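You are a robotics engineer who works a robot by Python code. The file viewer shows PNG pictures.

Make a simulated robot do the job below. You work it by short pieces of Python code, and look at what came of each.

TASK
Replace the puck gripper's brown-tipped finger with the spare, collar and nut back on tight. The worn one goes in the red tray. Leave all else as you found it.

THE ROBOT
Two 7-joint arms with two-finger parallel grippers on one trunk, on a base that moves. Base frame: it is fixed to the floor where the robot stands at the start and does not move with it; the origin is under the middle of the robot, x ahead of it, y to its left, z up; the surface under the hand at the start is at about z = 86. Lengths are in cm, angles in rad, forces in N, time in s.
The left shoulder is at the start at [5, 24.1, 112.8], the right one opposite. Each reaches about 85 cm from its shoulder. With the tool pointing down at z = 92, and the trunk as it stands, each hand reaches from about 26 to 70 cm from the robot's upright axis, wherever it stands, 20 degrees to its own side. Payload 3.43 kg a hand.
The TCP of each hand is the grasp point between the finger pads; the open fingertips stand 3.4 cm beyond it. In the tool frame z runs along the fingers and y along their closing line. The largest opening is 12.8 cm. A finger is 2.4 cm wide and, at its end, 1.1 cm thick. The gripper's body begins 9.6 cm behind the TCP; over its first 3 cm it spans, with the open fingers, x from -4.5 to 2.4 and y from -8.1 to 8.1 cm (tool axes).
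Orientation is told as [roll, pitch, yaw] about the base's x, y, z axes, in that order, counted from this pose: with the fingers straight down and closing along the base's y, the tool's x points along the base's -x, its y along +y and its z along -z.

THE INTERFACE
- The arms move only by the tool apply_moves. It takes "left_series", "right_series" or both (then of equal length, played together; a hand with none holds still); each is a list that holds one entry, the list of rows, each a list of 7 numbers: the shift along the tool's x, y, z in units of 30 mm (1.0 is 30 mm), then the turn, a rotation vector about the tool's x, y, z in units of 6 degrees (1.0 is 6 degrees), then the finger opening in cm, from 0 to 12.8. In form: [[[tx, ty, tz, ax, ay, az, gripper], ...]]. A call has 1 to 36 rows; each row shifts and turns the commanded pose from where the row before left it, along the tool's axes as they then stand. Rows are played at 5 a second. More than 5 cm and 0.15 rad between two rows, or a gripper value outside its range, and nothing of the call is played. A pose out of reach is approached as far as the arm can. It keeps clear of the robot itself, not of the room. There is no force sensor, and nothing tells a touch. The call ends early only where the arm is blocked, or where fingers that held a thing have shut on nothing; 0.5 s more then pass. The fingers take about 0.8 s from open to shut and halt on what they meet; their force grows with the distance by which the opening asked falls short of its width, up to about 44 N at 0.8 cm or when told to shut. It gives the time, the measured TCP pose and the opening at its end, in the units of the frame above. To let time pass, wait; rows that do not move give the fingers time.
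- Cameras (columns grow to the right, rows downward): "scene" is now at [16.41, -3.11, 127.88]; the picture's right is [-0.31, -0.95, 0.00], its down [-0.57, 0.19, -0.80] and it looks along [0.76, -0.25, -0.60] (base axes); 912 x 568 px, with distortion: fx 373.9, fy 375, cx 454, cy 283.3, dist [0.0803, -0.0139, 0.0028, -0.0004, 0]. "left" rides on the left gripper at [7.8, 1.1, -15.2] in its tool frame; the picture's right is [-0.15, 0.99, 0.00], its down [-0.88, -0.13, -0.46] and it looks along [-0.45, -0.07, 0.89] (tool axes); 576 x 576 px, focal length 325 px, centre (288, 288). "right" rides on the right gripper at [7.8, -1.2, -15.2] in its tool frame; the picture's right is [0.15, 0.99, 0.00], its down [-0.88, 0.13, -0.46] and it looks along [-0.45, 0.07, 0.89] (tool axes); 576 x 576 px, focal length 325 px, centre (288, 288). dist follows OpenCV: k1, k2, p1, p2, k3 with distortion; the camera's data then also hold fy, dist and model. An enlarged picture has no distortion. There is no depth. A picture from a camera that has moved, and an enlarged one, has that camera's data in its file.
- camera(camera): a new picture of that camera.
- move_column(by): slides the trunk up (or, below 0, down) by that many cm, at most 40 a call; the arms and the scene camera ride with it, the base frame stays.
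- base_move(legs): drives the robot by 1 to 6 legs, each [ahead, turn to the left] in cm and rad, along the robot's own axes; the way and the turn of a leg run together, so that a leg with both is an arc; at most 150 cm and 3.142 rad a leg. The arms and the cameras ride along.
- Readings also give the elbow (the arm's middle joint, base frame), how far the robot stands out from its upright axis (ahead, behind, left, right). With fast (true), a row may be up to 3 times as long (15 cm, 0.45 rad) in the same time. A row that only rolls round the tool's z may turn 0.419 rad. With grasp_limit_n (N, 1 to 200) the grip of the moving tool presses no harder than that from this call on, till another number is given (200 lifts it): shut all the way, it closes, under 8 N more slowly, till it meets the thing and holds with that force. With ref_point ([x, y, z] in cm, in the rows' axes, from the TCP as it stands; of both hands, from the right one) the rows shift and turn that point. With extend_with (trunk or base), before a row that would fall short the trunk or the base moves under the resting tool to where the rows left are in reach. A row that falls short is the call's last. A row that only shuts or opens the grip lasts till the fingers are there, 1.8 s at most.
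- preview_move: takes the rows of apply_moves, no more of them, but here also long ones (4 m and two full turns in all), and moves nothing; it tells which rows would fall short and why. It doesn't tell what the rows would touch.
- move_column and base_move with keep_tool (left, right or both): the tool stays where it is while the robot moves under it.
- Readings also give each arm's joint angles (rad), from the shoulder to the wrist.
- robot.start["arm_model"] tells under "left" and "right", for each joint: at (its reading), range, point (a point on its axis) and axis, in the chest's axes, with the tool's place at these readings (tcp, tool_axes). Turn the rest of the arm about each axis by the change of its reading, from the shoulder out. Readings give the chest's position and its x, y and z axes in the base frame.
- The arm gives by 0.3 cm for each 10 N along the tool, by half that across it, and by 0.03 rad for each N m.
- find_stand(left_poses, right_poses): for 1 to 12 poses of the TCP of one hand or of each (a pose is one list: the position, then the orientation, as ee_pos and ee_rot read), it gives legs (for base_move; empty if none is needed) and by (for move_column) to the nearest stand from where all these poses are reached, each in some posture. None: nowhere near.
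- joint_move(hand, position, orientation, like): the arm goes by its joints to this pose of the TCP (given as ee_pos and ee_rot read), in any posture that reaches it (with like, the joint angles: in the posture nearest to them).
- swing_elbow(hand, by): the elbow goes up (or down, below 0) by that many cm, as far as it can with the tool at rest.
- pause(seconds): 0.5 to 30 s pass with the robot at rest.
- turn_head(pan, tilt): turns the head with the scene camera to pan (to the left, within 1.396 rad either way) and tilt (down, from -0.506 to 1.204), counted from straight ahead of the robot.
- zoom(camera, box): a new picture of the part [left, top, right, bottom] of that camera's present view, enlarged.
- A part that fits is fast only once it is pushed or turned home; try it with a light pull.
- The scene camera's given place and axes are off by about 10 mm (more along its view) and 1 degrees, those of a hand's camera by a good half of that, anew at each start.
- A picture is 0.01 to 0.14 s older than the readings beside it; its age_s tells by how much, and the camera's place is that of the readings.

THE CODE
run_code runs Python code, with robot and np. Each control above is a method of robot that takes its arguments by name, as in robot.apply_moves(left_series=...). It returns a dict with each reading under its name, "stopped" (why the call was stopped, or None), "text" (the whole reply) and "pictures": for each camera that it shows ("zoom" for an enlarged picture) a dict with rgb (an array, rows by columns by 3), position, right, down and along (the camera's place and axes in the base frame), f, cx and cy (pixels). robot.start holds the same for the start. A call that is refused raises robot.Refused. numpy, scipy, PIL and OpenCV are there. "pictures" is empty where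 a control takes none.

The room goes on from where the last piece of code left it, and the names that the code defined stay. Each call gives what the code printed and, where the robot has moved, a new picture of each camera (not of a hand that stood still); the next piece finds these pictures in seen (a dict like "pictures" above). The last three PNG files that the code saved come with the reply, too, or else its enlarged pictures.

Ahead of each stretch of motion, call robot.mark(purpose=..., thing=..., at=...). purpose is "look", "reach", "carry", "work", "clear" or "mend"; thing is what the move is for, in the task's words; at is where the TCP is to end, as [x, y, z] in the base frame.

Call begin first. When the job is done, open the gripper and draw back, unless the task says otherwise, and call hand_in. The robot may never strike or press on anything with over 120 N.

Request:
begin()

```text
The code runs in /workdir/runs/start0.
time_s: 0.0
left_ee_pos: [30.49, 1.26, 111.82]
left_ee_rot: [-0.001, -0.001, 0.003]
left_grip_width: 12.82
left_joint angles: [2.129, 0.278, -1.391, 1.803, -0.963, 1.74, -1.511]
left_elbow: [30.58, 30.82, 129.53]
right_ee_pos: [31.11, -20.38, 112.2]
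right_ee_rot: [0.0, 0.0, -0.001]
right_grip_width: 12.8
right_joint angles: [1.974, 0.86, -1.194, 2.054, -0.969, 2.011, -1.756]
right_elbow: [24.65, -46.29, 122.08]
trunk travel left (down, up): [-29.9, 10.2]
robot x, y, heading: [-0.02, 0.04, 0.0]
stands out: [37.2, 28.0, 36.2, 53.1]
chest position: [-0.09, 0.03, 112.77]
chest axes: [[1.0, 0.0, 0.0], [0.0, 1.0, 0.0], [0.0, 0.0, 1.0]]
head pan, tilt: [-0.319, 0.642]
at 0 s; pictures: scene, right, left
```

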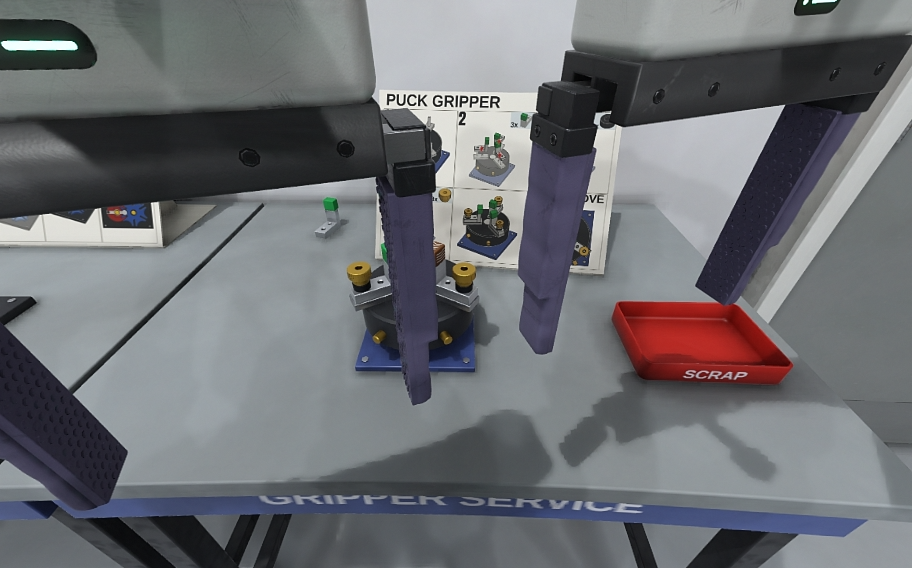

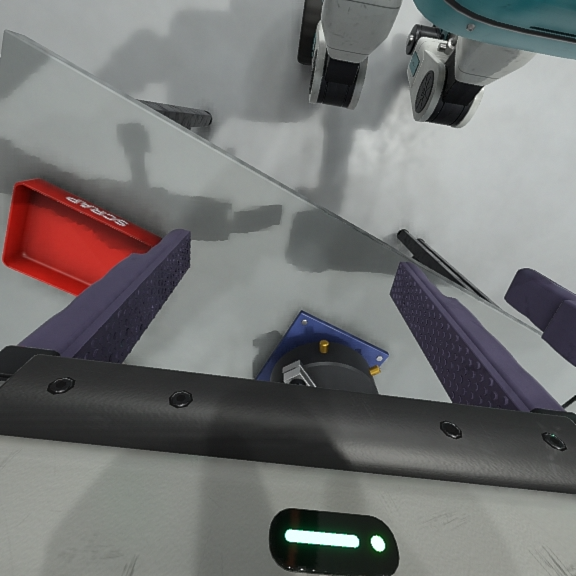

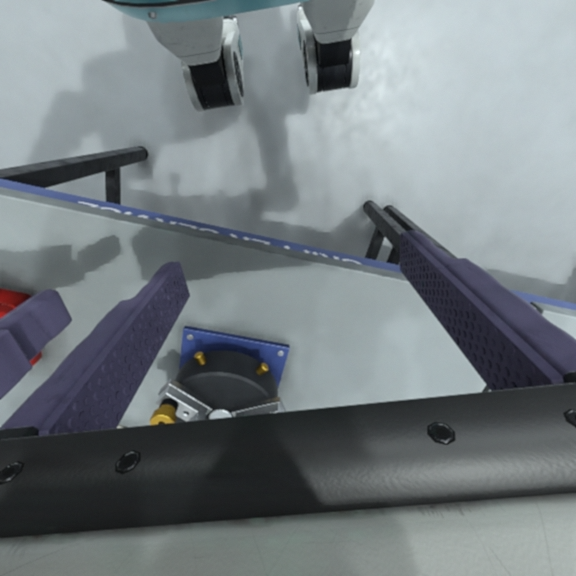

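```python
import numpy as np
from PIL import Image
print(robot.start.keys())
print(robot.start['arm_model'])
for k,v in robot.start['pictures'].items():
    print(k,{a:b for a,b in v.items() if a!='rgb'})
def Z(cam,box,name):
    r=robot.zoom(camera=cam,box=box)
    p=r['pictures']['zoom']
    Image.fromarray(p['rgb']).save(name+'.png')
    return p
z1=Z('scene',[370,85,630,285],'a')
z2=Z('scene',[330,230,510,390],'b')
z3=Z('scene',[290,180,380,260],'c')
print(z1['rgb'].shape)
```

```text
dict_keys(['stopped', 'text', 'time_s', 'left_ee_pos', 'left_ee_rot', 'left_grip_width', 'left_joint angles', 'left_elbow', 'right_ee_pos', 'right_ee_rot', 'right_grip_width', 'right_joint angles', 'right_elbow', 'trunk travel left (down, up)', 'robot x, y, heading', 'stands out', 'chest position', 'chest axes', 'head pan, tilt', 'pictures', 'arm_model'])
{'left': {'at': [2.12878, 0.27733, -1.39068, 1.80258, -0.96307, 1.73992, -1.51111], 'range': [[-1.15192, 2.96706], [-0.40143, 2.56563], [-2.56563, 2.56563], [0.03491, 2.51327], [-2.86234, 2.86234], [-2.00713, 2.00713], [-3.00197, 3.00197]], 'point': [[5.0, 17.68, 0.0], [5.0, 24.12, 0.0], [12.59, 26.66, 4.74], [30.56, 30.71, 16.38], [31.66, 21.37, 19.13], [30.49, 1.3, 22.59], [30.49, 1.29, 17.09]], 'axis': [[0.0, -1.0, 0.0], [-0.5295, 0.0, 0.8483], [-0.8159, -0.2739, -0.5092], [0.5625, -0.1722, -0.8086], [0.0573, 0.9838, -0.1697], [0.9983, -0.058, 0.0006], [-0.0006, 0.0013, 1.0]], 'slides': [False, False, False, False, False, False, False], 'tcp': [30.5, 1.26, -1.01], 'tool_axes': [[-1.0, -0.0017, -0.0005], [-0.0017, 1.0, -0.0013], [0.0006, -0.0013, -1.0]]}, 'right': {'at': [1.97379, 0.85957, -1.19363, 2.05478, -0.96848, 2.00992, -1.75563], 'range': [[-1.15192, 2.96706], [-0.40143, 2.56563], [-2.56563, 2.56563], [0.03491, 2.51327], [-2.86234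, 2.86234], [-2.00713, 2.00713], [-3.00197, 3.00197]], 'point': [[5.0, -17.67, 0.0], [5.0, -24.11, 0.0], [10.58, -31.16, 2.38], [24.62, -46.39, 9.17], [27.75, -38.62, 14.27], [31.14, -20.47, 22.95], [31.14, -20.47, 17.45]], 'axis': [[0.0, -1.0, 0.0], [0.3922, 0.0, -0.9199], [0.6005, -0.7576, 0.256], [-0.6213, -0.2404, 0.7458], [0.1662, 0.8897, 0.4252], [-0.983, 0.1837, -0.0001], [0.0001, 0.0, -1.0]], 'slides': [False, False, False, False, False, False, False], 'tcp': [31.14, -20.47, -0.65], 'tool_axes': [[-1.0, 0.0, -0.0001], [0.0, 1.0, 0.0], [0.0001, 0.0, -1.0]]}}
scene {'position': array([ 16.41,  -3.11, 127.88]), 'right': array([-0.3141, -0.9494,  0.    ]), 'down': array([-0.5687,  0.1881, -0.8007]), 'along': array([ 0.7602, -0.2515, -0.599 ]), 'f': 373.9, 'cx': 454.0, 'cy': 283.3, 'fy': 375.0, 'dist': array([ 0.0803, -0.0139,  0.0028, -0.0004,  0.    ]), 'model': 'radial', 'age_s': 0.028}
right {'position': array([ 23.27, -21.61, 127.35]), 'right': array([-1.448e-01,  9.894e-01, -4.000e-04]), 'down': array([0.8803, 0.129 , 0.4565]), 'along': array([ 0.4518,  0.0657, -0.8897]), 'f': 325.4, 'cx': 288.0, 'cy': 288.0, 'age_s': 0.048}
left {'position': array([ 22.78,   2.23, 127.11]), 'right': array([ 1.464e-01,  9.893e-01, -2.000e-04]), 'down': array([ 0.8806, -0.1302,  0.4556]), 'along': array([ 0.4506, -0.0669, -0.8902]), 'f': 325.4, 'cx': 288.0, 'cy': 288.0, 'age_s': 0.046}
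(572, 912, 3)
at 0 s; pictures: a.png, b.png, c.png
```

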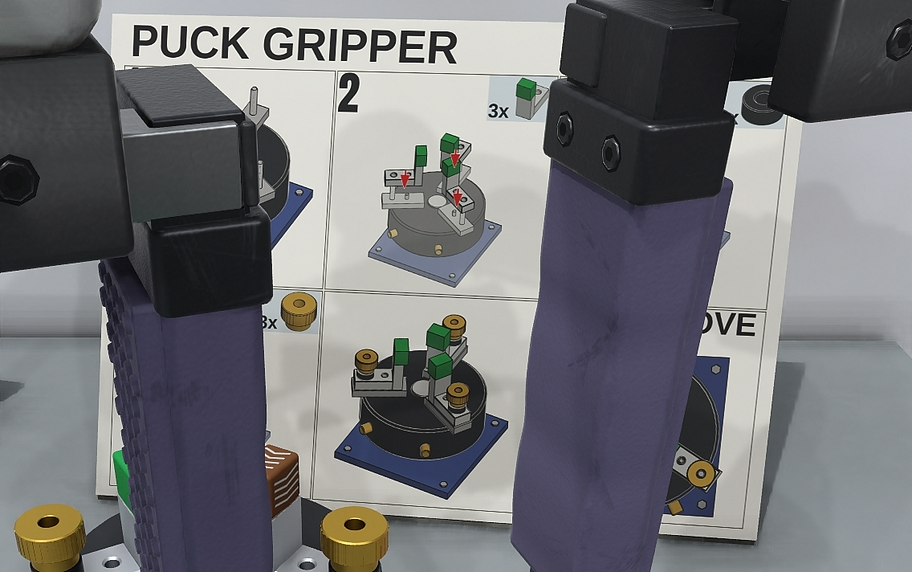

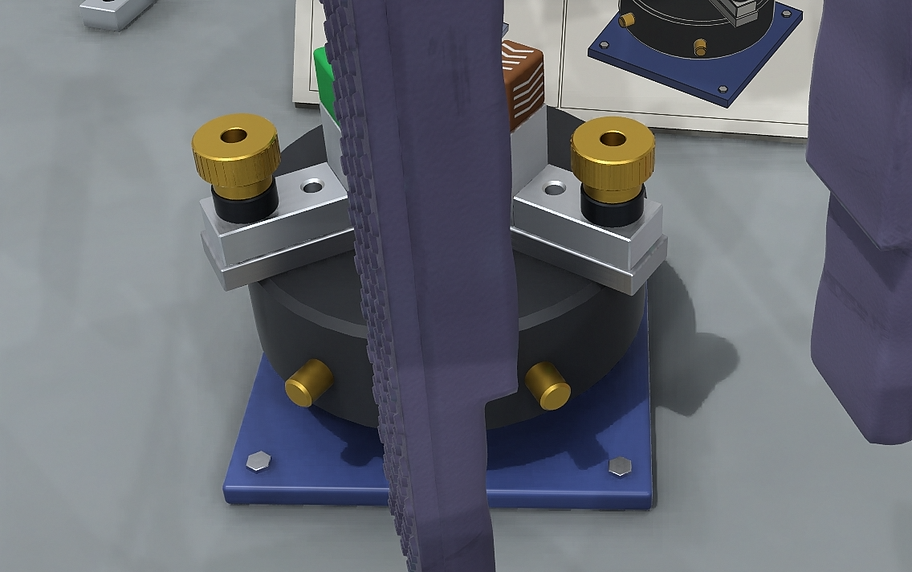

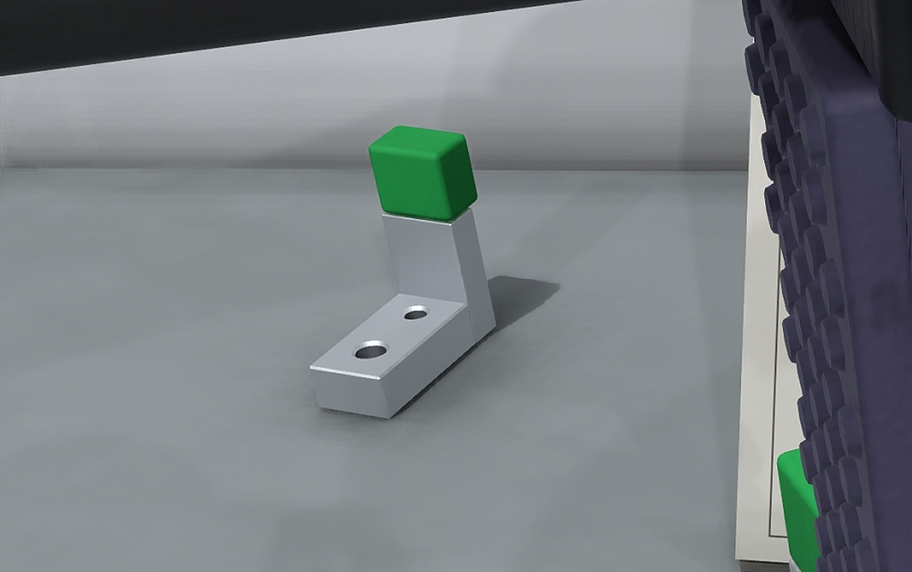

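```python
import cv2
from scipy.spatial.transform import Rotation as Rot
def ray(p,u,v):
    f=p['f']; fy=p.get('fy',f)
    if p.get('dist') is not None and np.any(np.array(p['dist'])!=0):
        K=np.array([[f,0,p['cx']],[0,fy,p['cy']],[0,0,1]])
        x,y=cv2.undistortPoints(np.array([[[u,v]]],float),K,np.array(p['dist'],float))[0,0]
    else:
        x=(u-p['cx'])/f;y=(v-p['cy'])/fy
    d=np.array(p['along'])+x*np.array(p['right'])+y*np.array(p['down'])
    return np.array(p['position'],float),d/np.linalg.norm(d)
def onz(p,u,v,z):
    o,d=ray(p,u,v); return o+d*(z-o[2])/d[2]
def proj(p,X):
    d=np.array(X,float)-p['position']
    c=np.array([d@p['right'],d@p['down'],d@p['along']])
    f=p['f']; fy=p.get('fy',f)
    if p.get('dist') is not None and np.any(np.array(p['dist'])!=0):
        K=np.array([[f,0,p['cx']],[0,fy,p['cy']],[0,0,1]])
        return cv2.projectPoints(c[None],np.zeros(3),np.zeros(3),K,np.array(p['dist'],float))[0][0,0]
    return np.array([p['cx']+f*c[0]/c[2],p['cy']+fy*c[1]/c[2]])
def tri(obs):
    A=np.zeros((3,3));b=np.zeros(3);R=[]
    for p,u,v in obs:
        o,d=ray(p,u,v);M=np.eye(3)-np.outer(d,d);A+=M;b+=M@o;R.append((o,M))
    X=np.linalg.solve(A,b)
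    return X,[round(float(np.linalg.norm(M@(X-o))),3) for o,M in R]
np.set_printoptions(precision=3,suppress=True)
S0=robot.start['pictures']['scene'];L0=robot.start['pictures']['left'];R0=robot.start['pictures']['right']
print({a:b for a,b in z2.items() if a!='rgb'})
print('plate FL',onz(z2,224,503,86),'FR',onz(z2,652,508,86))
print('spare',onz(z3,318,407,86),onz(z3,390,418,86),onz(z3,496,329,86))
print('tray',[onz(S0,u,v,86) for u,v in [(641,381),(782,385)]],[onz(S0,u,v,89) for u,v in [(613,302),(745,303),(793,365),(641,362)]])
print('table edge',onz(S0,0,490,86),onz(S0,880,505,86))
print('card',onz(S0,377,260,86),onz(S0,604,274,86))
zl=Z('left',[130,300,310,440],'a')
zr=Z('right',[240,290,400,410],'b')
zs=Z('scene',[0,170,280,345],'c')
```

```text
{'position': array([ 16.41,  -3.11, 127.88]), 'right': array([-0.314, -0.949,  0.   ]), 'down': array([-0.569,  0.188, -0.801]), 'along': array([ 0.76 , -0.252, -0.599]), 'f': 1348.7, 'cx': 576.6, 'cy': 191.4, 'age_s': 0.028}
plate FL [54.387 -0.964 86.   ] FR [ 48.827 -16.969  86.   ]
spare [95.443  2.936 86.   ] [94.04   0.854 86.   ] [98.901 -2.746 86.   ]
tray [array([ 40.563, -37.969,  86.   ]), array([ 34.83 , -54.929,  86.   ])] [array([ 53.02 , -42.151,  89.   ]), array([ 46.707, -61.147,  89.   ]), array([ 35.464, -55.585,  89.   ]), array([ 41.395, -37.65 ,  89.   ])]
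table edge [50.935 34.48  86.   ] [ 21.426 -49.612  86.   ]
card [81.972 -8.321 86.   ] [ 63.412 -48.869  86.   ]
at 0 s; pictures: a.png, b.png, c.png
```

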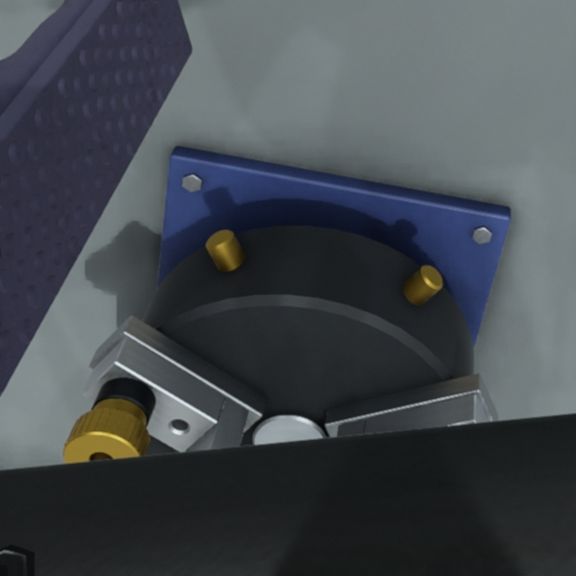

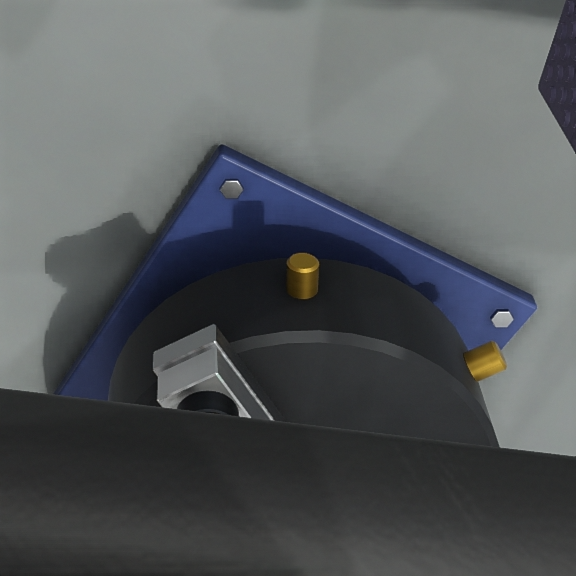

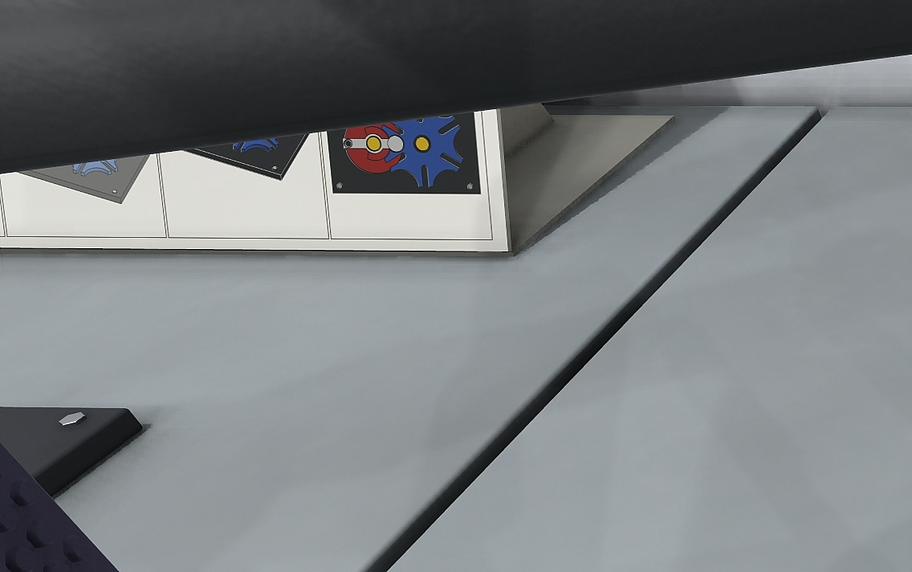

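```python
print('hexR',tri([(z2,620,465),(zl,192,182),(zr,231,188)]))
print('hexL',tri([(z2,259,460),(zl,482,235),(zr,502,318)]))
print('hexR hands',tri([(zl,192,182),(zr,231,188)]))
print('hexL hands',tri([(zl,482,235),(zr,502,318)]))
print('pin hole',tri([(z2,554,188),(zl,179,426)]))
print('nut',tri([(z2,613,138),(zl,101,460)]))
print('finger corner',tri([(z2,629,239),(zl,126,335),(zr,217,372)]))
print('port R',tri([(z2,555,396),(zl,221,243),(zr,302,262)]))
print('port L',tri([(z2,299,392),(zl,431,278),(zr,498,357)]))
```

```text
hexR (array([ 47.968, -15.584,  89.174]), [0.573, 0.263, 0.333])
hexL (array([53.068, -3.093, 88.638]), [0.662, 0.303, 0.377])
hexR hands (array([ 47.926, -15.718,  88.738]), [0.011, 0.011])
hexL hands (array([52.872, -3.348, 88.515]), [0.066, 0.066])
pin hole (array([ 49.37 , -13.137, 101.891]), [0.309, 0.309])
nut (array([ 47.943, -14.572, 104.384]), [0.368, 0.368])
finger corner (array([ 49.079, -16.137,  98.307]), [1.082, 0.893, 0.349])
port R (array([ 48.095, -13.17 ,  93.479]), [0.585, 0.145, 0.443])
port L (array([51.387, -4.905, 93.266]), [0.669, 0.3, 0.384])
at 0 s; pictures: none, as the robot has not moved
```

```python
for nm,(u,v) in dict(wheelR=(215,108),wheelL=(332,90),footR=(145,153),footR2=(0,178),footL=(368,203),footL2=(392,208),footL3=(410,250)).items():
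    print(nm,onz(L0,u,v,0),onz(L0,u,v,8))
for nm,(u,v) in dict(wheelR=(335,105),wheelL=(445,125),footR=(210,118),footL=(402,233)).items():
    print(nm,onz(R0,u,v,0),onz(R0,u,v,8))
print(tri([(L0,215,108),(R0,335,105)]),tri([(L0,332,90),(R0,445,125)]))
print(tri([(L0,145,153),(R0,210,118)]),tri([(L0,368,203),(R0,402,233)]))
a=Z('left',[80,0,420,260],'a')
b=Z('right',[280,0,576,260],'b')
c=Z('scene',[0,440,912,568],'c')
for yaw in (-0.64,):
    for pitch in (0,-0.3,-0.5,-0.8):
        print(pitch, robot.find_stand(left_poses=[[95,-1,94,0,pitch,yaw]])['text'])
        print(pitch, robot.find_stand(right_poses=[[95,-1,94,0,pitch,yaw]])['text'])
```

```text
wheelR [ 15.061 -21.899   0.   ] [ 15.547 -20.38    8.   ]
wheelL [15.656 18.137  0.   ] [16.104 17.136  8.   ]
footR [ 25.245 -50.497   0.   ] [ 25.09  -47.179   8.   ]
footR2 [  25.622 -107.159    0.   ] [  25.443 -100.274    8.   ]
footL [55.093 28.72   0.   ] [53.059 27.053  8.   ]
footL2 [58.403 37.905  0.   ] [56.161 35.659  8.   ]
footL3 [77.027 45.236 -0.   ] [73.613 42.53   8.   ]
wheelR [16.141 -6.497  0.   ] [16.589 -7.446  8.   ]
wheelL [16.55  32.862  0.   ] [16.972 29.44   8.   ]
footR [ 26.274 -48.575   0.   ] [ 26.085 -46.881   8.   ]
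footL [56.494 29.82  -0.   ] [54.407 26.589  8.   ]
(array([ 18.516, -12.417,  49.962]), [0.421, 0.421]) (array([18.754, 12.032, 48.729]), [0.367, 0.367])
(array([ 25.553, -46.526,   9.611]), [0.494, 0.494]) (array([54.413, 27.615,  5.356]), [0.662, 0.662])
0 legs: [[0.0, 0.588], [27.04, 0.0], [0.0, -2.159]]
by: -10.0
0 legs: [[0.0, 0.785], [31.82, 0.0], [0.0, 0.262]]
by: 0.0
-0.3 legs: [[15.0, 0.0], [0.0, -1.047]]
by: 0.0
-0.3 legs: [[0.0, 0.785], [31.82, 0.0], [0.0, -0.262]]
by: 0.0
-0.5 legs: [[22.5, 0.0], [0.0, -0.524]]
by: 0.0
-0.5 legs: [[0.0, 0.785], [31.82, 0.0], [0.0, -0.262]]
by: 0.0
-0.8 legs: [[22.5, 0.0], [0.0, -0.262]]
by: 0.0
-0.8 legs: [[0.0, 0.785], [31.82, 0.0], [0.0, -0.524]]
by: 0.0
at 0 s; pictures: scene, a.png, b.png, c.png
```

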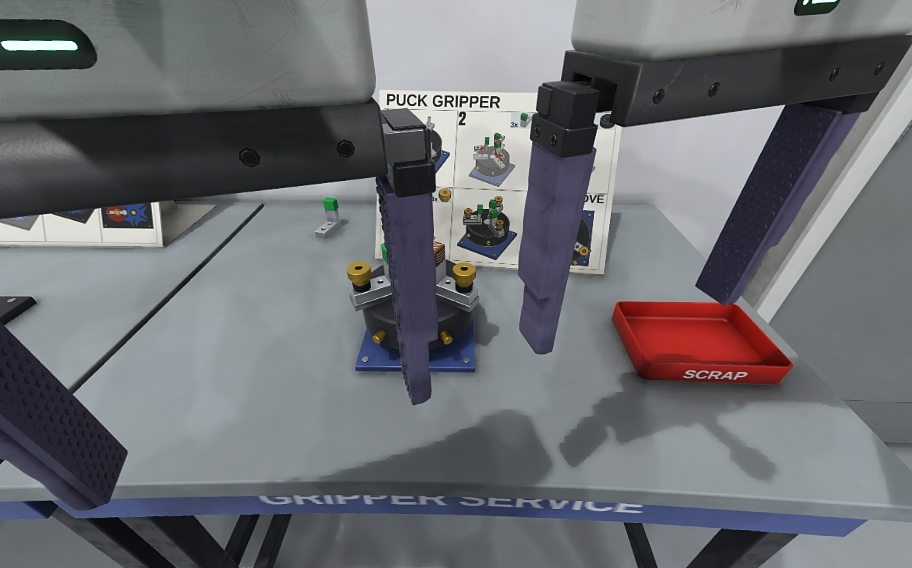

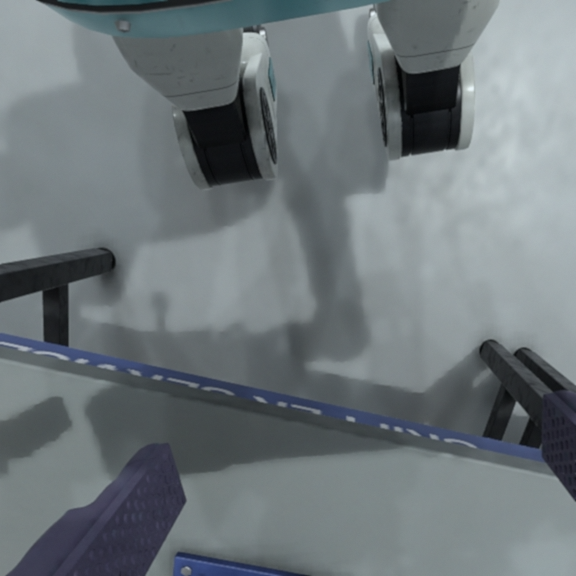

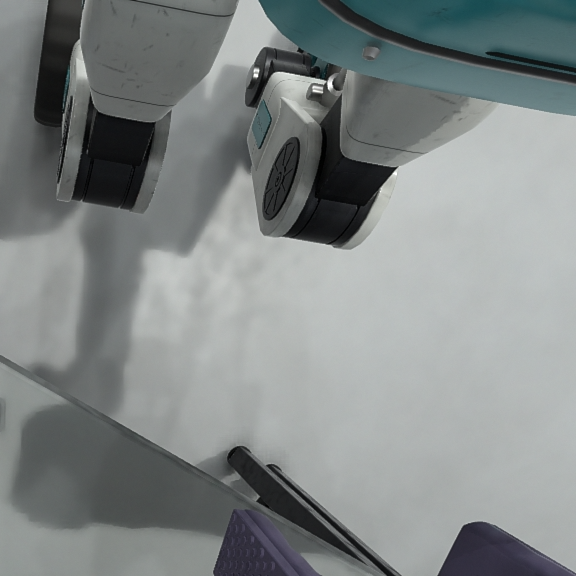

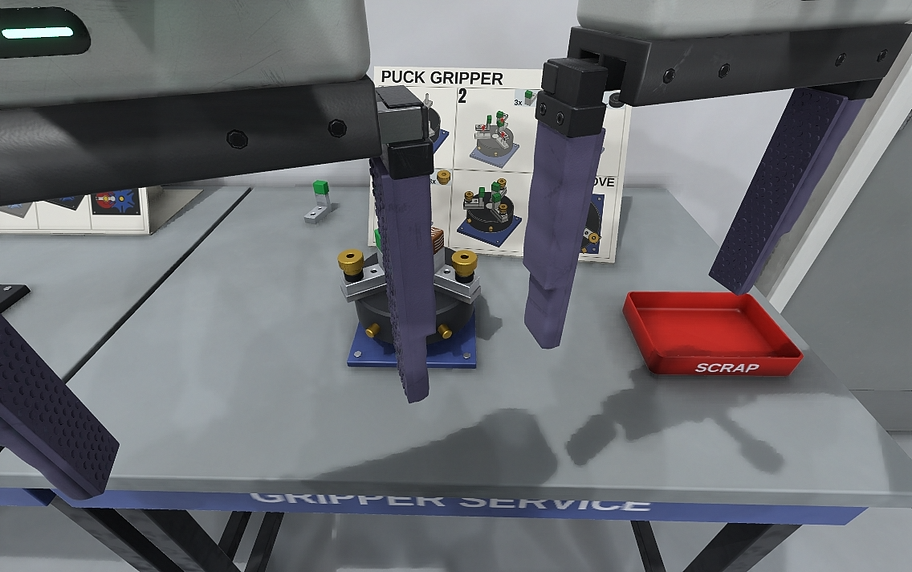

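```python
print('screw',tri([(a,124,23),(b,371,52)]))
for z in (80,85,90,95):
    print(z,[onz(a,u,v,z)[:2] for u,v in [(30,0),(115,37),(200,33),(300,17),(390,0)]],[onz(b,u,v,z)[:2] for u,v in [(260,5),(310,57),(400,83),(500,104),(575,115)]])
from scipy.optimize import least_squares
AM=robot.start['arm_model']
def fk(h,q,full=False):
    m=AM[h];R=np.eye(3);t=np.zeros(3);pts=[]
    for i in range(7):
        ax=np.array(m['axis'][i]);ax/=np.linalg.norm(ax);p=np.array(m['point'][i])
        pts.append(R@p+t)
        Ri=cv2.Rodrigues(ax*(q[i]-m['at'][i]))[0]
        t=t+R@(p-Ri@p);R=R@Ri
    P=R@np.array(m['tcp'])+t;T=R@np.array(m['tool_axes']).T
    return (P,T,np.array(pts)) if full else (P,T)
R00=np.diag([-1.,1,-1])
def RM(rpy): return Rot.from_euler('xyz',rpy).as_matrix()@R00
def RPY(R): return Rot.from_matrix(R@R00.T).as_euler('xyz')
def Rz(a): return Rot.from_euler('z',a).as_matrix()
def ik(h,P,R,stand=(0,0,0,112.77),q0=None,n=6,seed=0):
    B=Rz(stand[2]);Pc=B.T@(np.array(P)-np.array([stand[0],stand[1],stand[3]]));Rc=B.T@R
    rg=np.array(AM[h]['range']);mid=rg.mean(1);half=(rg[:,1]-rg[:,0])/2
    def res(q):
        p,T=fk(h,q)
        return np.r_[p-Pc,30*cv2.Rodrigues(T@Rc.T)[0].ravel(),0.3*((q-mid)/half)**8]
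    rs=np.random.RandomState(seed);best=None
    for k in range(n):
        s=np.array(AM[h]['at']) if q0 is None else np.array(q0)
        if k: s=s+rs.randn(7)*np.array([.5,.5,.5,.5,.8,.5,1.5])
        s=np.clip(s,rg[:,0]+.02,rg[:,1]-.02)
        r=least_squares(res,s,bounds=(rg[:,0],rg[:,1]),max_nfev=60)
        if best is None or r.cost<best.cost: best=r
    q=best.x
    return q,np.linalg.norm(best.fun[:6]),np.min(np.minimum(q-rg[:,0],rg[:,1]-q))
for st in [(14,-2,-0.6),(17,-2,-0.5),(16,0,-0.8),(0,0,0)]:
  for tilt in (0.3,0.5,0.7):
    q,e,m=ik('left',[96,-2,94],RM([0,-tilt,-0.64]),st+(113,),n=3)
    q2,e2,m2=ik('left',[50,-12,108],RM([0,-tilt,0.72]),st+(122,),n=3)
    print(st,tilt,'spare',q,round(e,2),round(m,2),'| fix',q2,round(e2,2),round(m2,2))
```

```text
screw (array([13.767, -7.509, 93.214]), [0.354, 0.354])
80 [array([  7.687, -17.084]), array([ 10.369, -12.187]), array([11.004, -6.438]), array([11.162,  0.399]), array([11.17 ,  6.448])] [array([ 9.463, -9.337]), array([11.351, -5.617]), array([11.767,  0.224]), array([11.871,  6.73 ]), array([11.724, 11.583])]
85 [array([  9.289, -15.034]), array([ 11.686, -10.656]), array([12.254, -5.518]), array([12.395,  0.593]), array([12.403,  6.   ])] [array([ 10.921, -10.633]), array([12.609, -7.306]), array([12.982, -2.081]), array([13.074,  3.737]), array([12.943,  8.078])]
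90 [array([ 10.891, -12.984]), array([13.003, -9.126]), array([13.503, -4.598]), array([13.628,  0.788]), array([13.635,  5.552])] [array([ 12.379, -11.929]), array([13.868, -8.994]), array([14.197, -4.387]), array([14.278,  0.744]), array([14.162,  4.573])]
95 [array([ 12.493, -10.934]), array([14.321, -7.596]), array([14.753, -3.678]), array([14.862,  0.982]), array([14.867,  5.105])] [array([ 13.837, -13.225]), array([ 15.127, -10.683]), array([15.411, -6.693]), array([15.482, -2.248]), array([15.382,  1.068])]
(14, -2, -0.6) 0.3 spare [ 1.681  0.799 -1.688  0.909 -1.571  1.249 -3.002] 3.53 0.0 | fix [ 2.232  0.37  -1.945  2.042 -1.15   1.513 -0.339] 0.0 0.47
(14, -2, -0.6) 0.5 spare [ 1.674  0.911 -1.709  1.046 -1.571  1.044 -3.002] 1.4 0.0 | fix [ 2.294  0.181 -2.023  1.993 -1.122  1.561 -0.293] 0.0 0.45
(14, -2, -0.6) 0.7 spare [ 1.68   1.028 -1.782  1.196 -1.583  0.788 -2.975] 0.02 0.03 | fix [ 2.329 -0.005 -2.093  1.934 -1.093  1.618 -0.262] 0.0 0.39
(17, -2, -0.5) 0.3 spare [ 1.664  0.669 -1.653  0.897 -1.571  1.268 -3.002] 2.61 0.0 | fix [ 2.237  0.213 -1.894  1.997 -1.11   1.481 -0.332] 0.0 0.52
(17, -2, -0.5) 0.5 spare [ 1.653  0.786 -1.672  1.042 -1.571  1.063 -3.002] 0.45 0.0 | fix [ 2.308  0.03  -1.964  1.939 -1.077  1.536 -0.298] 0.0 0.43
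(17, -2, -0.5) 0.7 spare [ 1.72   0.912 -1.852  1.252 -1.599  0.761 -2.883] 0.01 0.12 | fix [ 2.317 -0.133 -2.     1.872 -1.074  1.639 -0.257] 0.0 0.27
(16, 0, -0.8) 0.3 spare [ 1.719  1.122 -1.687  1.087 -1.571  1.313 -3.002] 0.62 0.0 | fix [ 2.264  0.501 -1.962  2.17  -1.114  1.537 -0.151] 0.0 0.34
(16, 0, -0.8) 0.5 spare [ 1.788  1.268 -1.808  1.307 -1.605  1.068 -2.923] 0.01 0.08 | fix [ 2.314  0.299 -2.044  2.106 -1.067  1.583 -0.118] 0.0 0.41
(16, 0, -0.8) 0.7 spare [ 1.824  1.396 -1.899  1.497 -1.742  0.824 -2.797] 0.01 0.21 | fix [ 2.343  0.099 -2.123  2.033 -1.016  1.631 -0.105] 0.0 0.38
(0, 0, 0) 0.3 spare [ 1.597 -0.122 -1.807  0.404 -1.572  0.824 -3.002] 23.41 0.0 | fix [ 1.826 -0.383 -1.649  0.823 -1.563  1.705 -1.245] 0.03 0.02
(0, 0, 0) 0.5 spare [ 1.573 -0.108 -1.812  0.404 -1.571  0.679 -3.002] 20.65 0.0 | fix [ 1.759 -0.401 -1.576  0.931 -1.841  1.816 -1.156] 0.79 0.0
(0, 0, 0) 0.7 spare [ 1.545 -0.094 -1.818  0.403 -1.571  0.525 -3.002] 18.22 0.0 | fix [ 1.703 -0.401 -1.574  1.055 -2.049  1.913 -1.092] 2.15 0.0
at 0 s; pictures: none, as the robot has not moved
```

```python
f1=Z('scene',[330,290,520,410],'a')
f2=Z('scene',[450,240,640,360],'b')
f3=Z('scene',[660,190,850,310],'c')
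f4=Z('right',[120,210,216,306],'d')
f5=Z('right',[370,240,466,336],'e')
Image.fromarray(np.hstack([f4['rgb'],f5['rgb']])).save('f.png')
Image.fromarray(np.vstack([f1['rgb'],f2['rgb']])).save('g.png')
Image.fromarray(f3['rgb']).save('h.png')
for f in (f1,f2,f3,f4,f5): print(f['f'],f['cx'],f['cy'])
```

```text
1806.7 593.7 -31.5
1791.5 27.9 206.9
1828.2 -945.2 445.7
1952.5 1008.0 468.0
1952.5 -492.0 288.0
at 0 s; pictures: f.png, g.png, h.png
```

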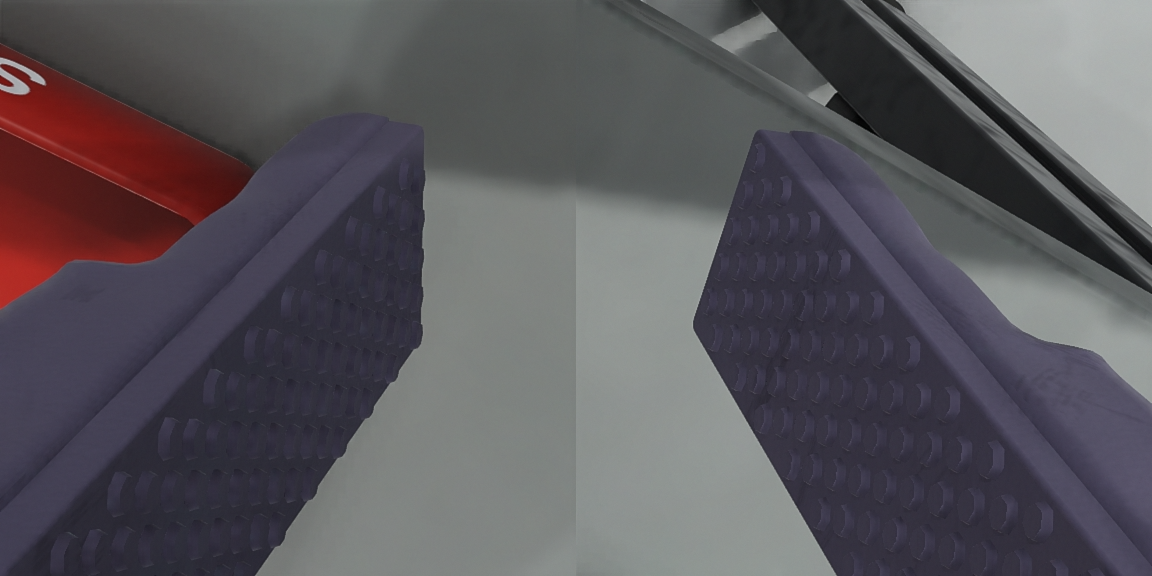

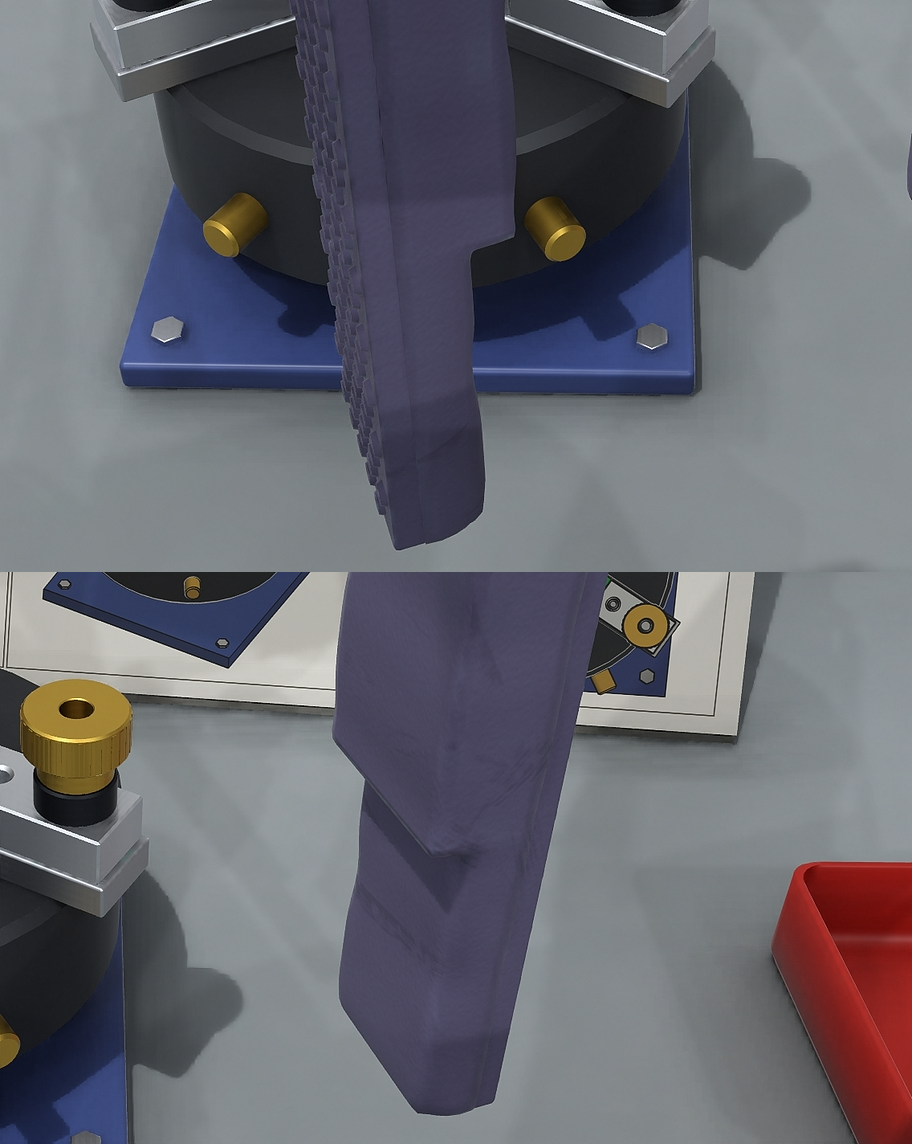

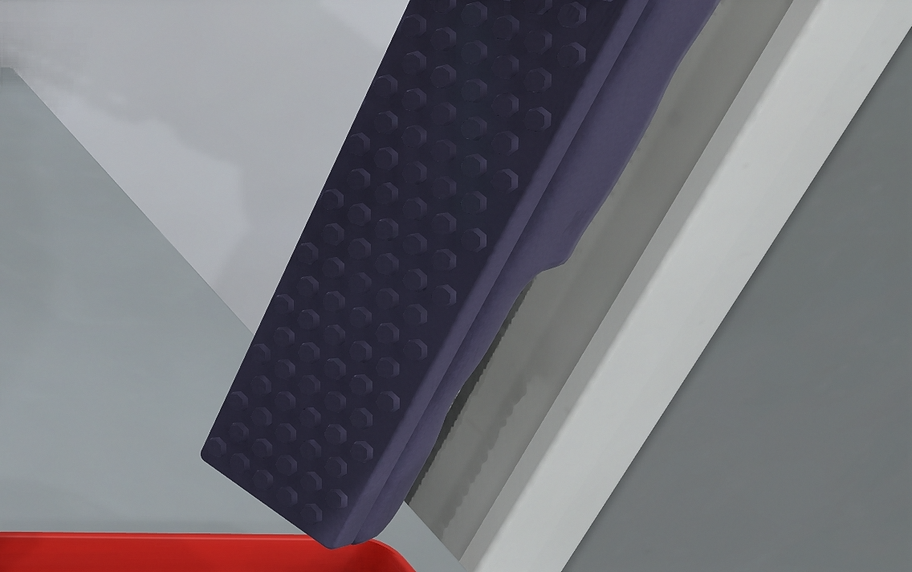

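```python
st=robot.start
PR=np.array(st['right_ee_pos']);RR=RM(st['right_ee_rot']);PL=np.array(st['left_ee_pos']);RL=RM(st['left_ee_rot'])
for p,u,v in [(f4,423,127),(f4,420,347),(f5,181,130),(f5,118,325),(f3,201,458),(f3,332,549),(f2,495,531)]:
    X=onz(p,u,v,PR[2]-3.4);print(RR.T@(X-PR))
def onplane(p,u,v,P0,n):
    o,d=ray(p,u,v);return o+d*((P0-o)@n)/(d@n)
for u,v in [(397,549),(483,512),(483,440),(472,390),(471,250),(515,236),(360,390),(335,250)]:
    print(RL.T@(onplane(f1,u,v,PL+RL[:,0]*1.2,RL[:,0])-PL))
# fixture dims from scene zoom, for an assumed finger-base top height
for zt in (99,100.5):
    A=onz(z2,629,239,zt);B=onz(z2,663,205,zt);C=onz(z2,516,197,zt);D=onz(z2,548,165,zt);H=onz(z2,554,188,zt)
    print(zt,A,B,C,D,H,np.linalg.norm(A-B),np.linalg.norm(A-C),np.arctan2(*(C-A)[[1,0]]))
for h in (0.45,0.6):
  for zc in (116,122):
    s=(0,0,h,zc)
    print(s)
    for nm,P,yaw in [('nut',[48.5,-14.8,106],0.72),('nut up',[48.5,-14.8,111],0.72),('fing',[50,-13,102],0.72),('tray',[44,-48,92],0.0),('lay',[42,-25,90],0.5)]:
        q,e,m=ik('right',P,RM([0,0,yaw]),s,n=2);print('  ',nm,q,round(e,2),round(m,2))
for d in (22,26,29):
  for h in (0.45,0.6,0.7):
    s=(d*np.cos(h),d*np.sin(h),h,116)
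    q,e,m=ik('right',[95.5,-0.3,91],RM([0,0,-0.64]),s,n=2);print(np.array(s),'edge',round(36.7-s[0]*.945+s[1]*.33,1),q,round(e,2),round(m,2))
```

```text
[ 1.3   -6.078  3.4  ]
[-1.076 -6.084  3.4  ]
[1.228 6.701 3.4  ]
[-1.063  6.713  3.4  ]
[-2.971 -9.418  3.4  ]
[-0.373 -9.507  3.4  ]
[-0.054  5.342  3.4  ]
[ 1.2   -6.214  2.004]
[ 1.2   -7.265  1.76 ]
[ 1.2   -7.315  0.466]
[ 1.2   -7.224 -0.426]
[ 1.2   -7.305 -2.581]
[ 1.2   -7.779 -2.631]
[ 1.2   -6.004 -0.887]
[ 1.2   -5.922 -3.031]
99 [ 49.925 -16.082  99.   ] [ 51.345 -17.878  99.   ] [ 53.423 -13.086  99.   ] [ 54.928 -14.747  99.   ] [ 53.51 -14.53  99.  ] 2.2889676875843117 4.606025053287686 0.7082122231657677
100.5 [ 48.184 -15.408 100.5  ] [ 49.53  -17.111 100.5  ] [ 51.501 -12.568 100.5  ] [ 52.927 -14.143 100.5  ] [ 51.583 -13.937 100.5  ] 2.170080861705633 4.366792450104466 0.7082122231657658
(0, 0, 0.45, 116)
   nut [ 2.344  1.234 -2.008  1.994 -1.228  1.745 -2.676] 0.0 0.26
   nut up [ 2.504  1.162 -2.07   1.905 -1.122  1.81  -2.704] 0.0 0.2
   fing [ 2.134  1.204 -1.915  1.977 -1.318  1.664 -2.661] 0.0 0.34
   tray [1.863 0.357 1.709 1.819 1.355 1.276 1.467] 0.0 0.69
   lay [ 0.735  1.838 -0.946  2.334 -1.558  1.296 -2.631] 0.0 0.18
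(0, 0, 0.45, 122)
   nut [ 2.094  1.297 -1.902  2.066 -1.367  1.66  -2.657] 0.0 0.35
   nut up [ 2.306  1.246 -1.993  2.009 -1.25   1.731 -2.672] 0.0 0.28
   fing [ 1.887  1.243 -1.817  2.022 -1.457  1.576 -2.645] 0.0 0.36
   tray [1.604 0.363 1.789 1.797 1.592 1.339 1.432] 0.0 0.67
   lay [ 0.173  1.85  -0.676  2.291 -1.687  1.02  -2.557] 0.0 0.22
(0, 0, 0.6, 116)
   nut [ 2.48   1.497 -2.026  2.105 -1.276  1.924 -2.616] 0.01 0.08
   nut up [ 2.683  1.405 -2.122  2.013 -1.169  1.991 -2.616] 0.01 0.02
   fing [ 2.272  1.469 -1.973  2.097 -1.361  1.792 -2.624] 0.0 0.22
   tray [1.909 0.585 1.627 1.822 1.35  1.269 1.376] 0.0 0.69
   lay [ 2.172 -0.068  2.046  2.408  1.408  0.865  1.111] 0.01 0.11
(0, 0, 0.6, 122)
   nut [ 0.225  1.772 -0.06   2.18  -1.314  1.595 -2.678] 0.0 0.32
   nut up [ 2.421  1.512 -1.993  2.12  -1.299  1.907 -2.618] 0.01 0.1
   fing [ 1.883  1.515 -1.765  2.143 -1.492  1.66  -2.631] 0.0 0.35
   tray [1.569 0.596 1.774 1.8   1.619 1.374 1.341] 0.0 0.63
   lay [ 1.832 -0.087  2.09   2.363  1.741  1.04   0.988] 0.0 0.15
[ 19.81    9.569   0.45  116.   ] edge 21.1 [ 1.555  0.373 -1.672  0.165 -1.468  1.534 -2.26 ] 0.28 0.13
[ 18.157  12.422   0.6   116.   ] edge 23.6 [ 1.602  0.795 -1.76   0.554 -1.417  1.502 -2.151] 0.0 0.5
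[ 16.827  14.173   0.7   116.   ] edge 25.5 [ 1.612  0.987 -1.757  0.618 -1.434  1.502 -2.178] 0.0 0.51
[ 23.412  11.309   0.45  116.   ] edge 18.3 [ 1.629  0.703 -1.779  0.808 -1.42   1.479 -1.957] 0.0 0.53
[ 21.459  14.681   0.6   116.   ] edge 21.3 [ 1.646  1.013 -1.773  0.927 -1.456  1.484 -1.996] 0.0 0.52
[ 19.886  16.75    0.7   116.   ] edge 23.4 [ 1.649  1.186 -1.76   0.931 -1.478  1.495 -2.063] 0.0 0.51
[ 26.113  12.614   0.45  116.   ] edge 16.2 [ 1.653  0.836 -1.782  1.048 -1.448  1.469 -1.851] 0.0 0.54
[ 23.935  16.375   0.6   116.   ] edge 19.5 [ 1.664  1.136 -1.77   1.118 -1.485  1.485 -1.928] 0.0 0.52
[ 22.18   18.682   0.7   116.   ] edge 21.9 [ 1.65   1.307 -1.732  1.099 -1.514  1.505 -2.013] 0.0 0.5
at 0 s; pictures: none, as the robot has not moved
```

```python
robot.mark(purpose='reach',thing='nut of the brown-tipped finger',at=[48.5,-15.5,104.5])
r=robot.base_move(legs=[[0,0.43]])
r=robot.turn_head(pan=-0.85,tilt=0.642)
print(r['text'])
last=r
```

```text
time_s: 3.3
left_ee_pos: [27.28, 13.83, 111.69]
left_ee_rot: [-0.002, 0.0, 0.426]
left_grip_width: 12.82
left_joint angles: [2.128, 0.278, -1.389, 1.803, -0.963, 1.74, -1.51]
left_elbow: [15.2, 40.51, 129.38]
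right_ee_pos: [36.87, -5.7, 112.23]
right_ee_rot: [0.002, 0.001, 0.425]
right_grip_width: 12.8
right_joint angles: [1.972, 0.86, -1.192, 2.054, -0.969, 2.011, -1.756]
right_elbow: [41.67, -32.17, 121.64]
trunk travel left (down, up): [-29.9, 10.2]
robot x, y, heading: [-0.03, 0.31, 0.429]
stands out: [37.2, 28.0, 36.2, 53.1]
chest position: [-0.09, 0.03, 112.77]
chest axes: [[0.9105, 0.4135, 0.0], [-0.4135, 0.9105, 0.0], [0.0, 0.0, 1.0]]
head pan, tilt: [-0.848, 0.642]
at 3 s; pictures: scene, right, left
```

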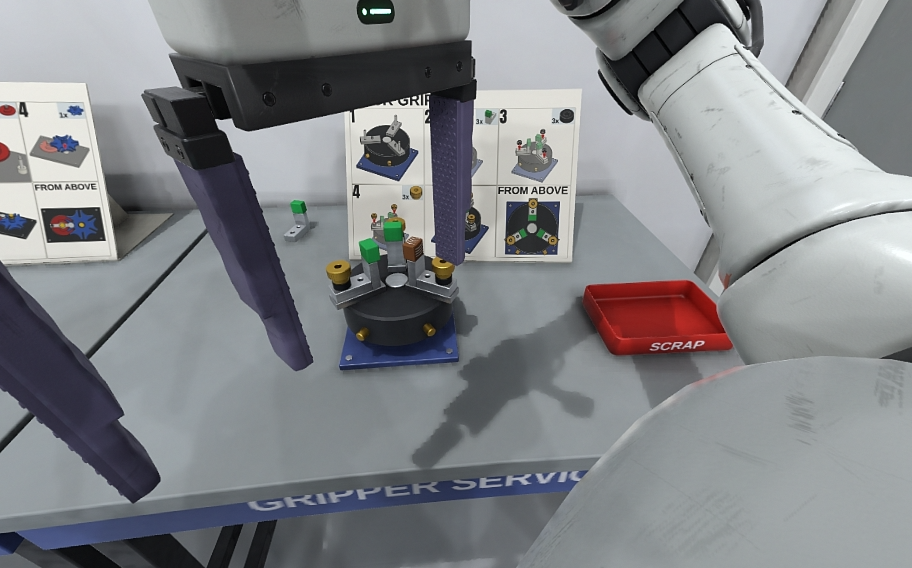

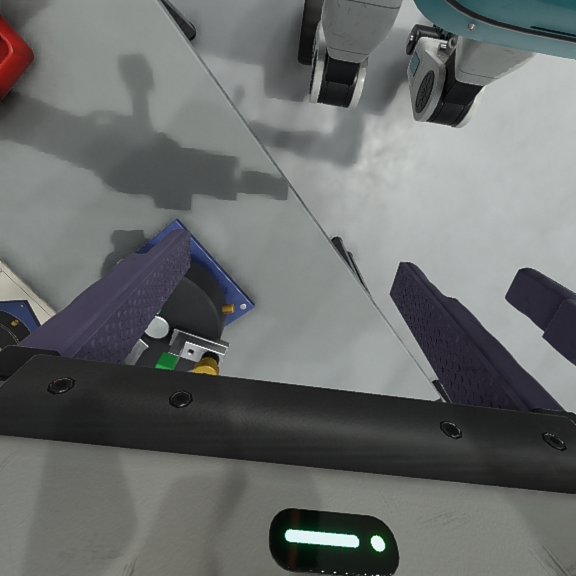

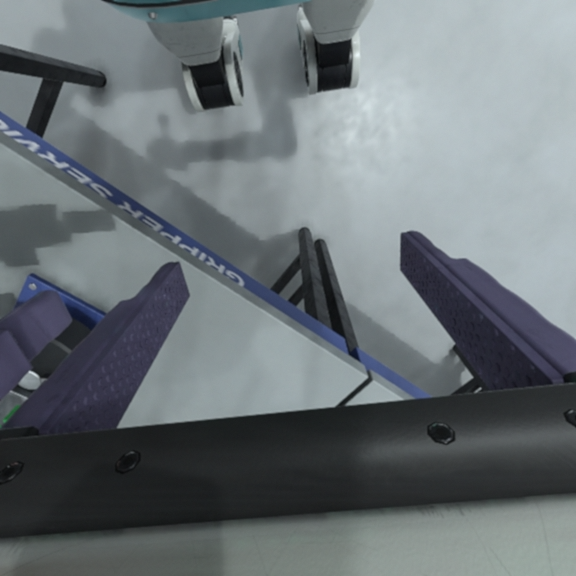

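```python
S1=seen['scene'];R1=seen['right'];L1=seen['left'];st1=last
g1=Z('scene',[335,85,595,270],'a')
g2=Z('scene',[320,215,472,310],'b')
g3=Z('scene',[320,285,472,380],'c')
```

```text
at 3 s; pictures: a.png, b.png, c.png
```

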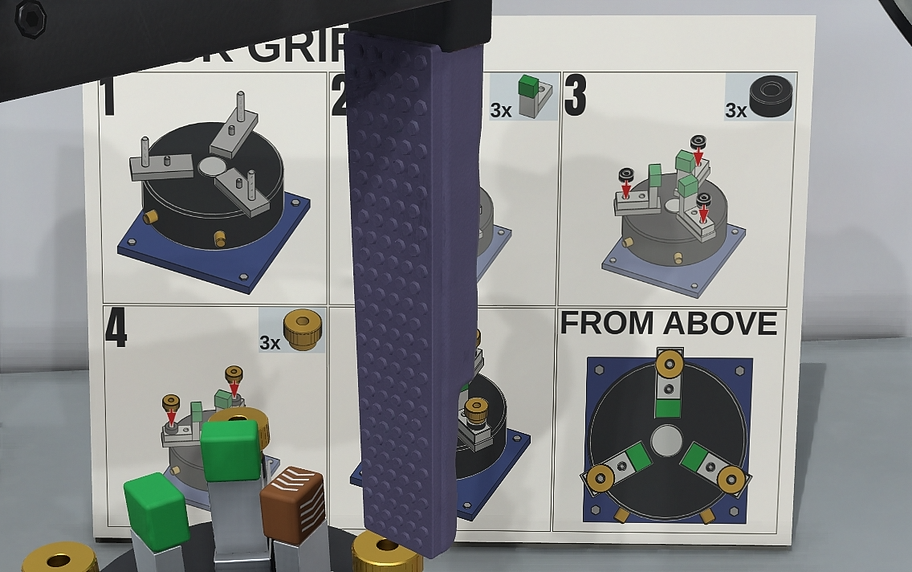

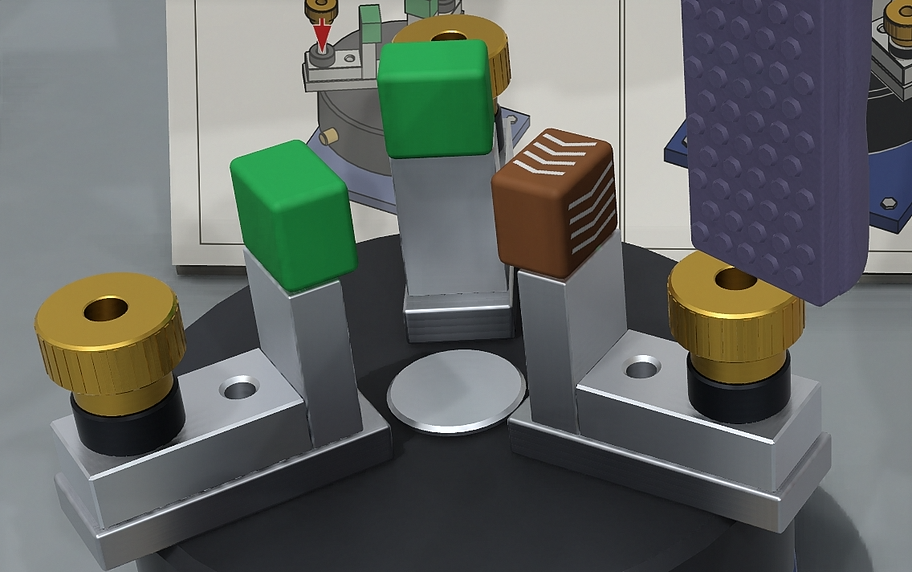

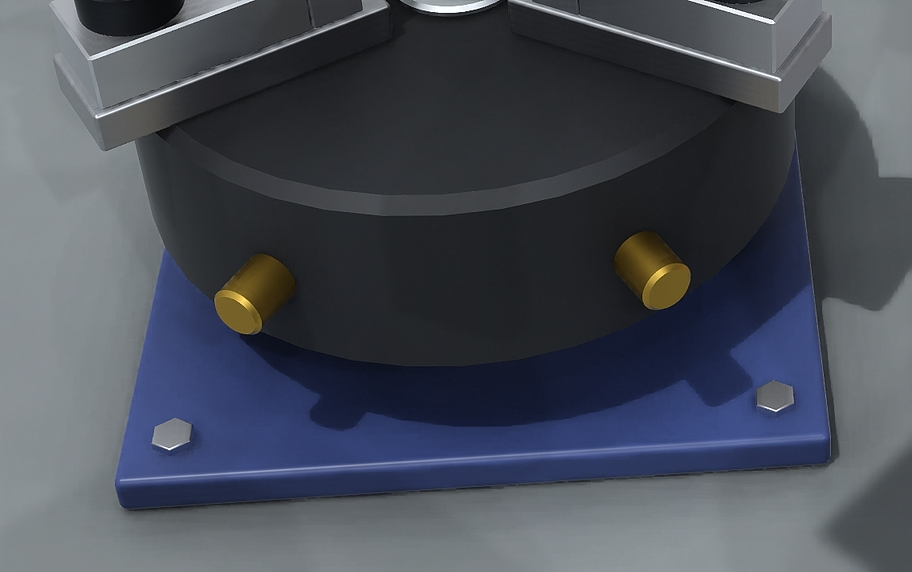

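```python
g4=Z('scene',[225,175,377,270],'a')
g5=Z('right',[110,210,280,380],'b')
g6=Z('scene',[220,300,372,395],'c')
print({k:v for k,v in g4.items() if k!='rgb'})
print({k:v for k,v in g5.items() if k!='rgb'})
```

```text
{'position': array([ 15.41,  -1.16, 127.88]), 'right': array([-0.41 , -0.912,  0.   ]), 'down': array([-0.546,  0.246, -0.801]), 'along': array([ 0.73 , -0.328, -0.599]), 'f': 2274.7, 'cx': 1366.2, 'cy': 652.4, 'age_s': 0.028}
{'position': array([ 30.2 ,  -9.97, 127.13]), 'right': array([-0.541,  0.841, -0.   ]), 'down': array([0.749, 0.481, 0.456]), 'along': array([ 0.384,  0.246, -0.89 ]), 'f': 1102.6, 'cx': 603.1, 'cy': 264.3, 'age_s': 0.047}
at 3 s; pictures: a.png, b.png, c.png
```

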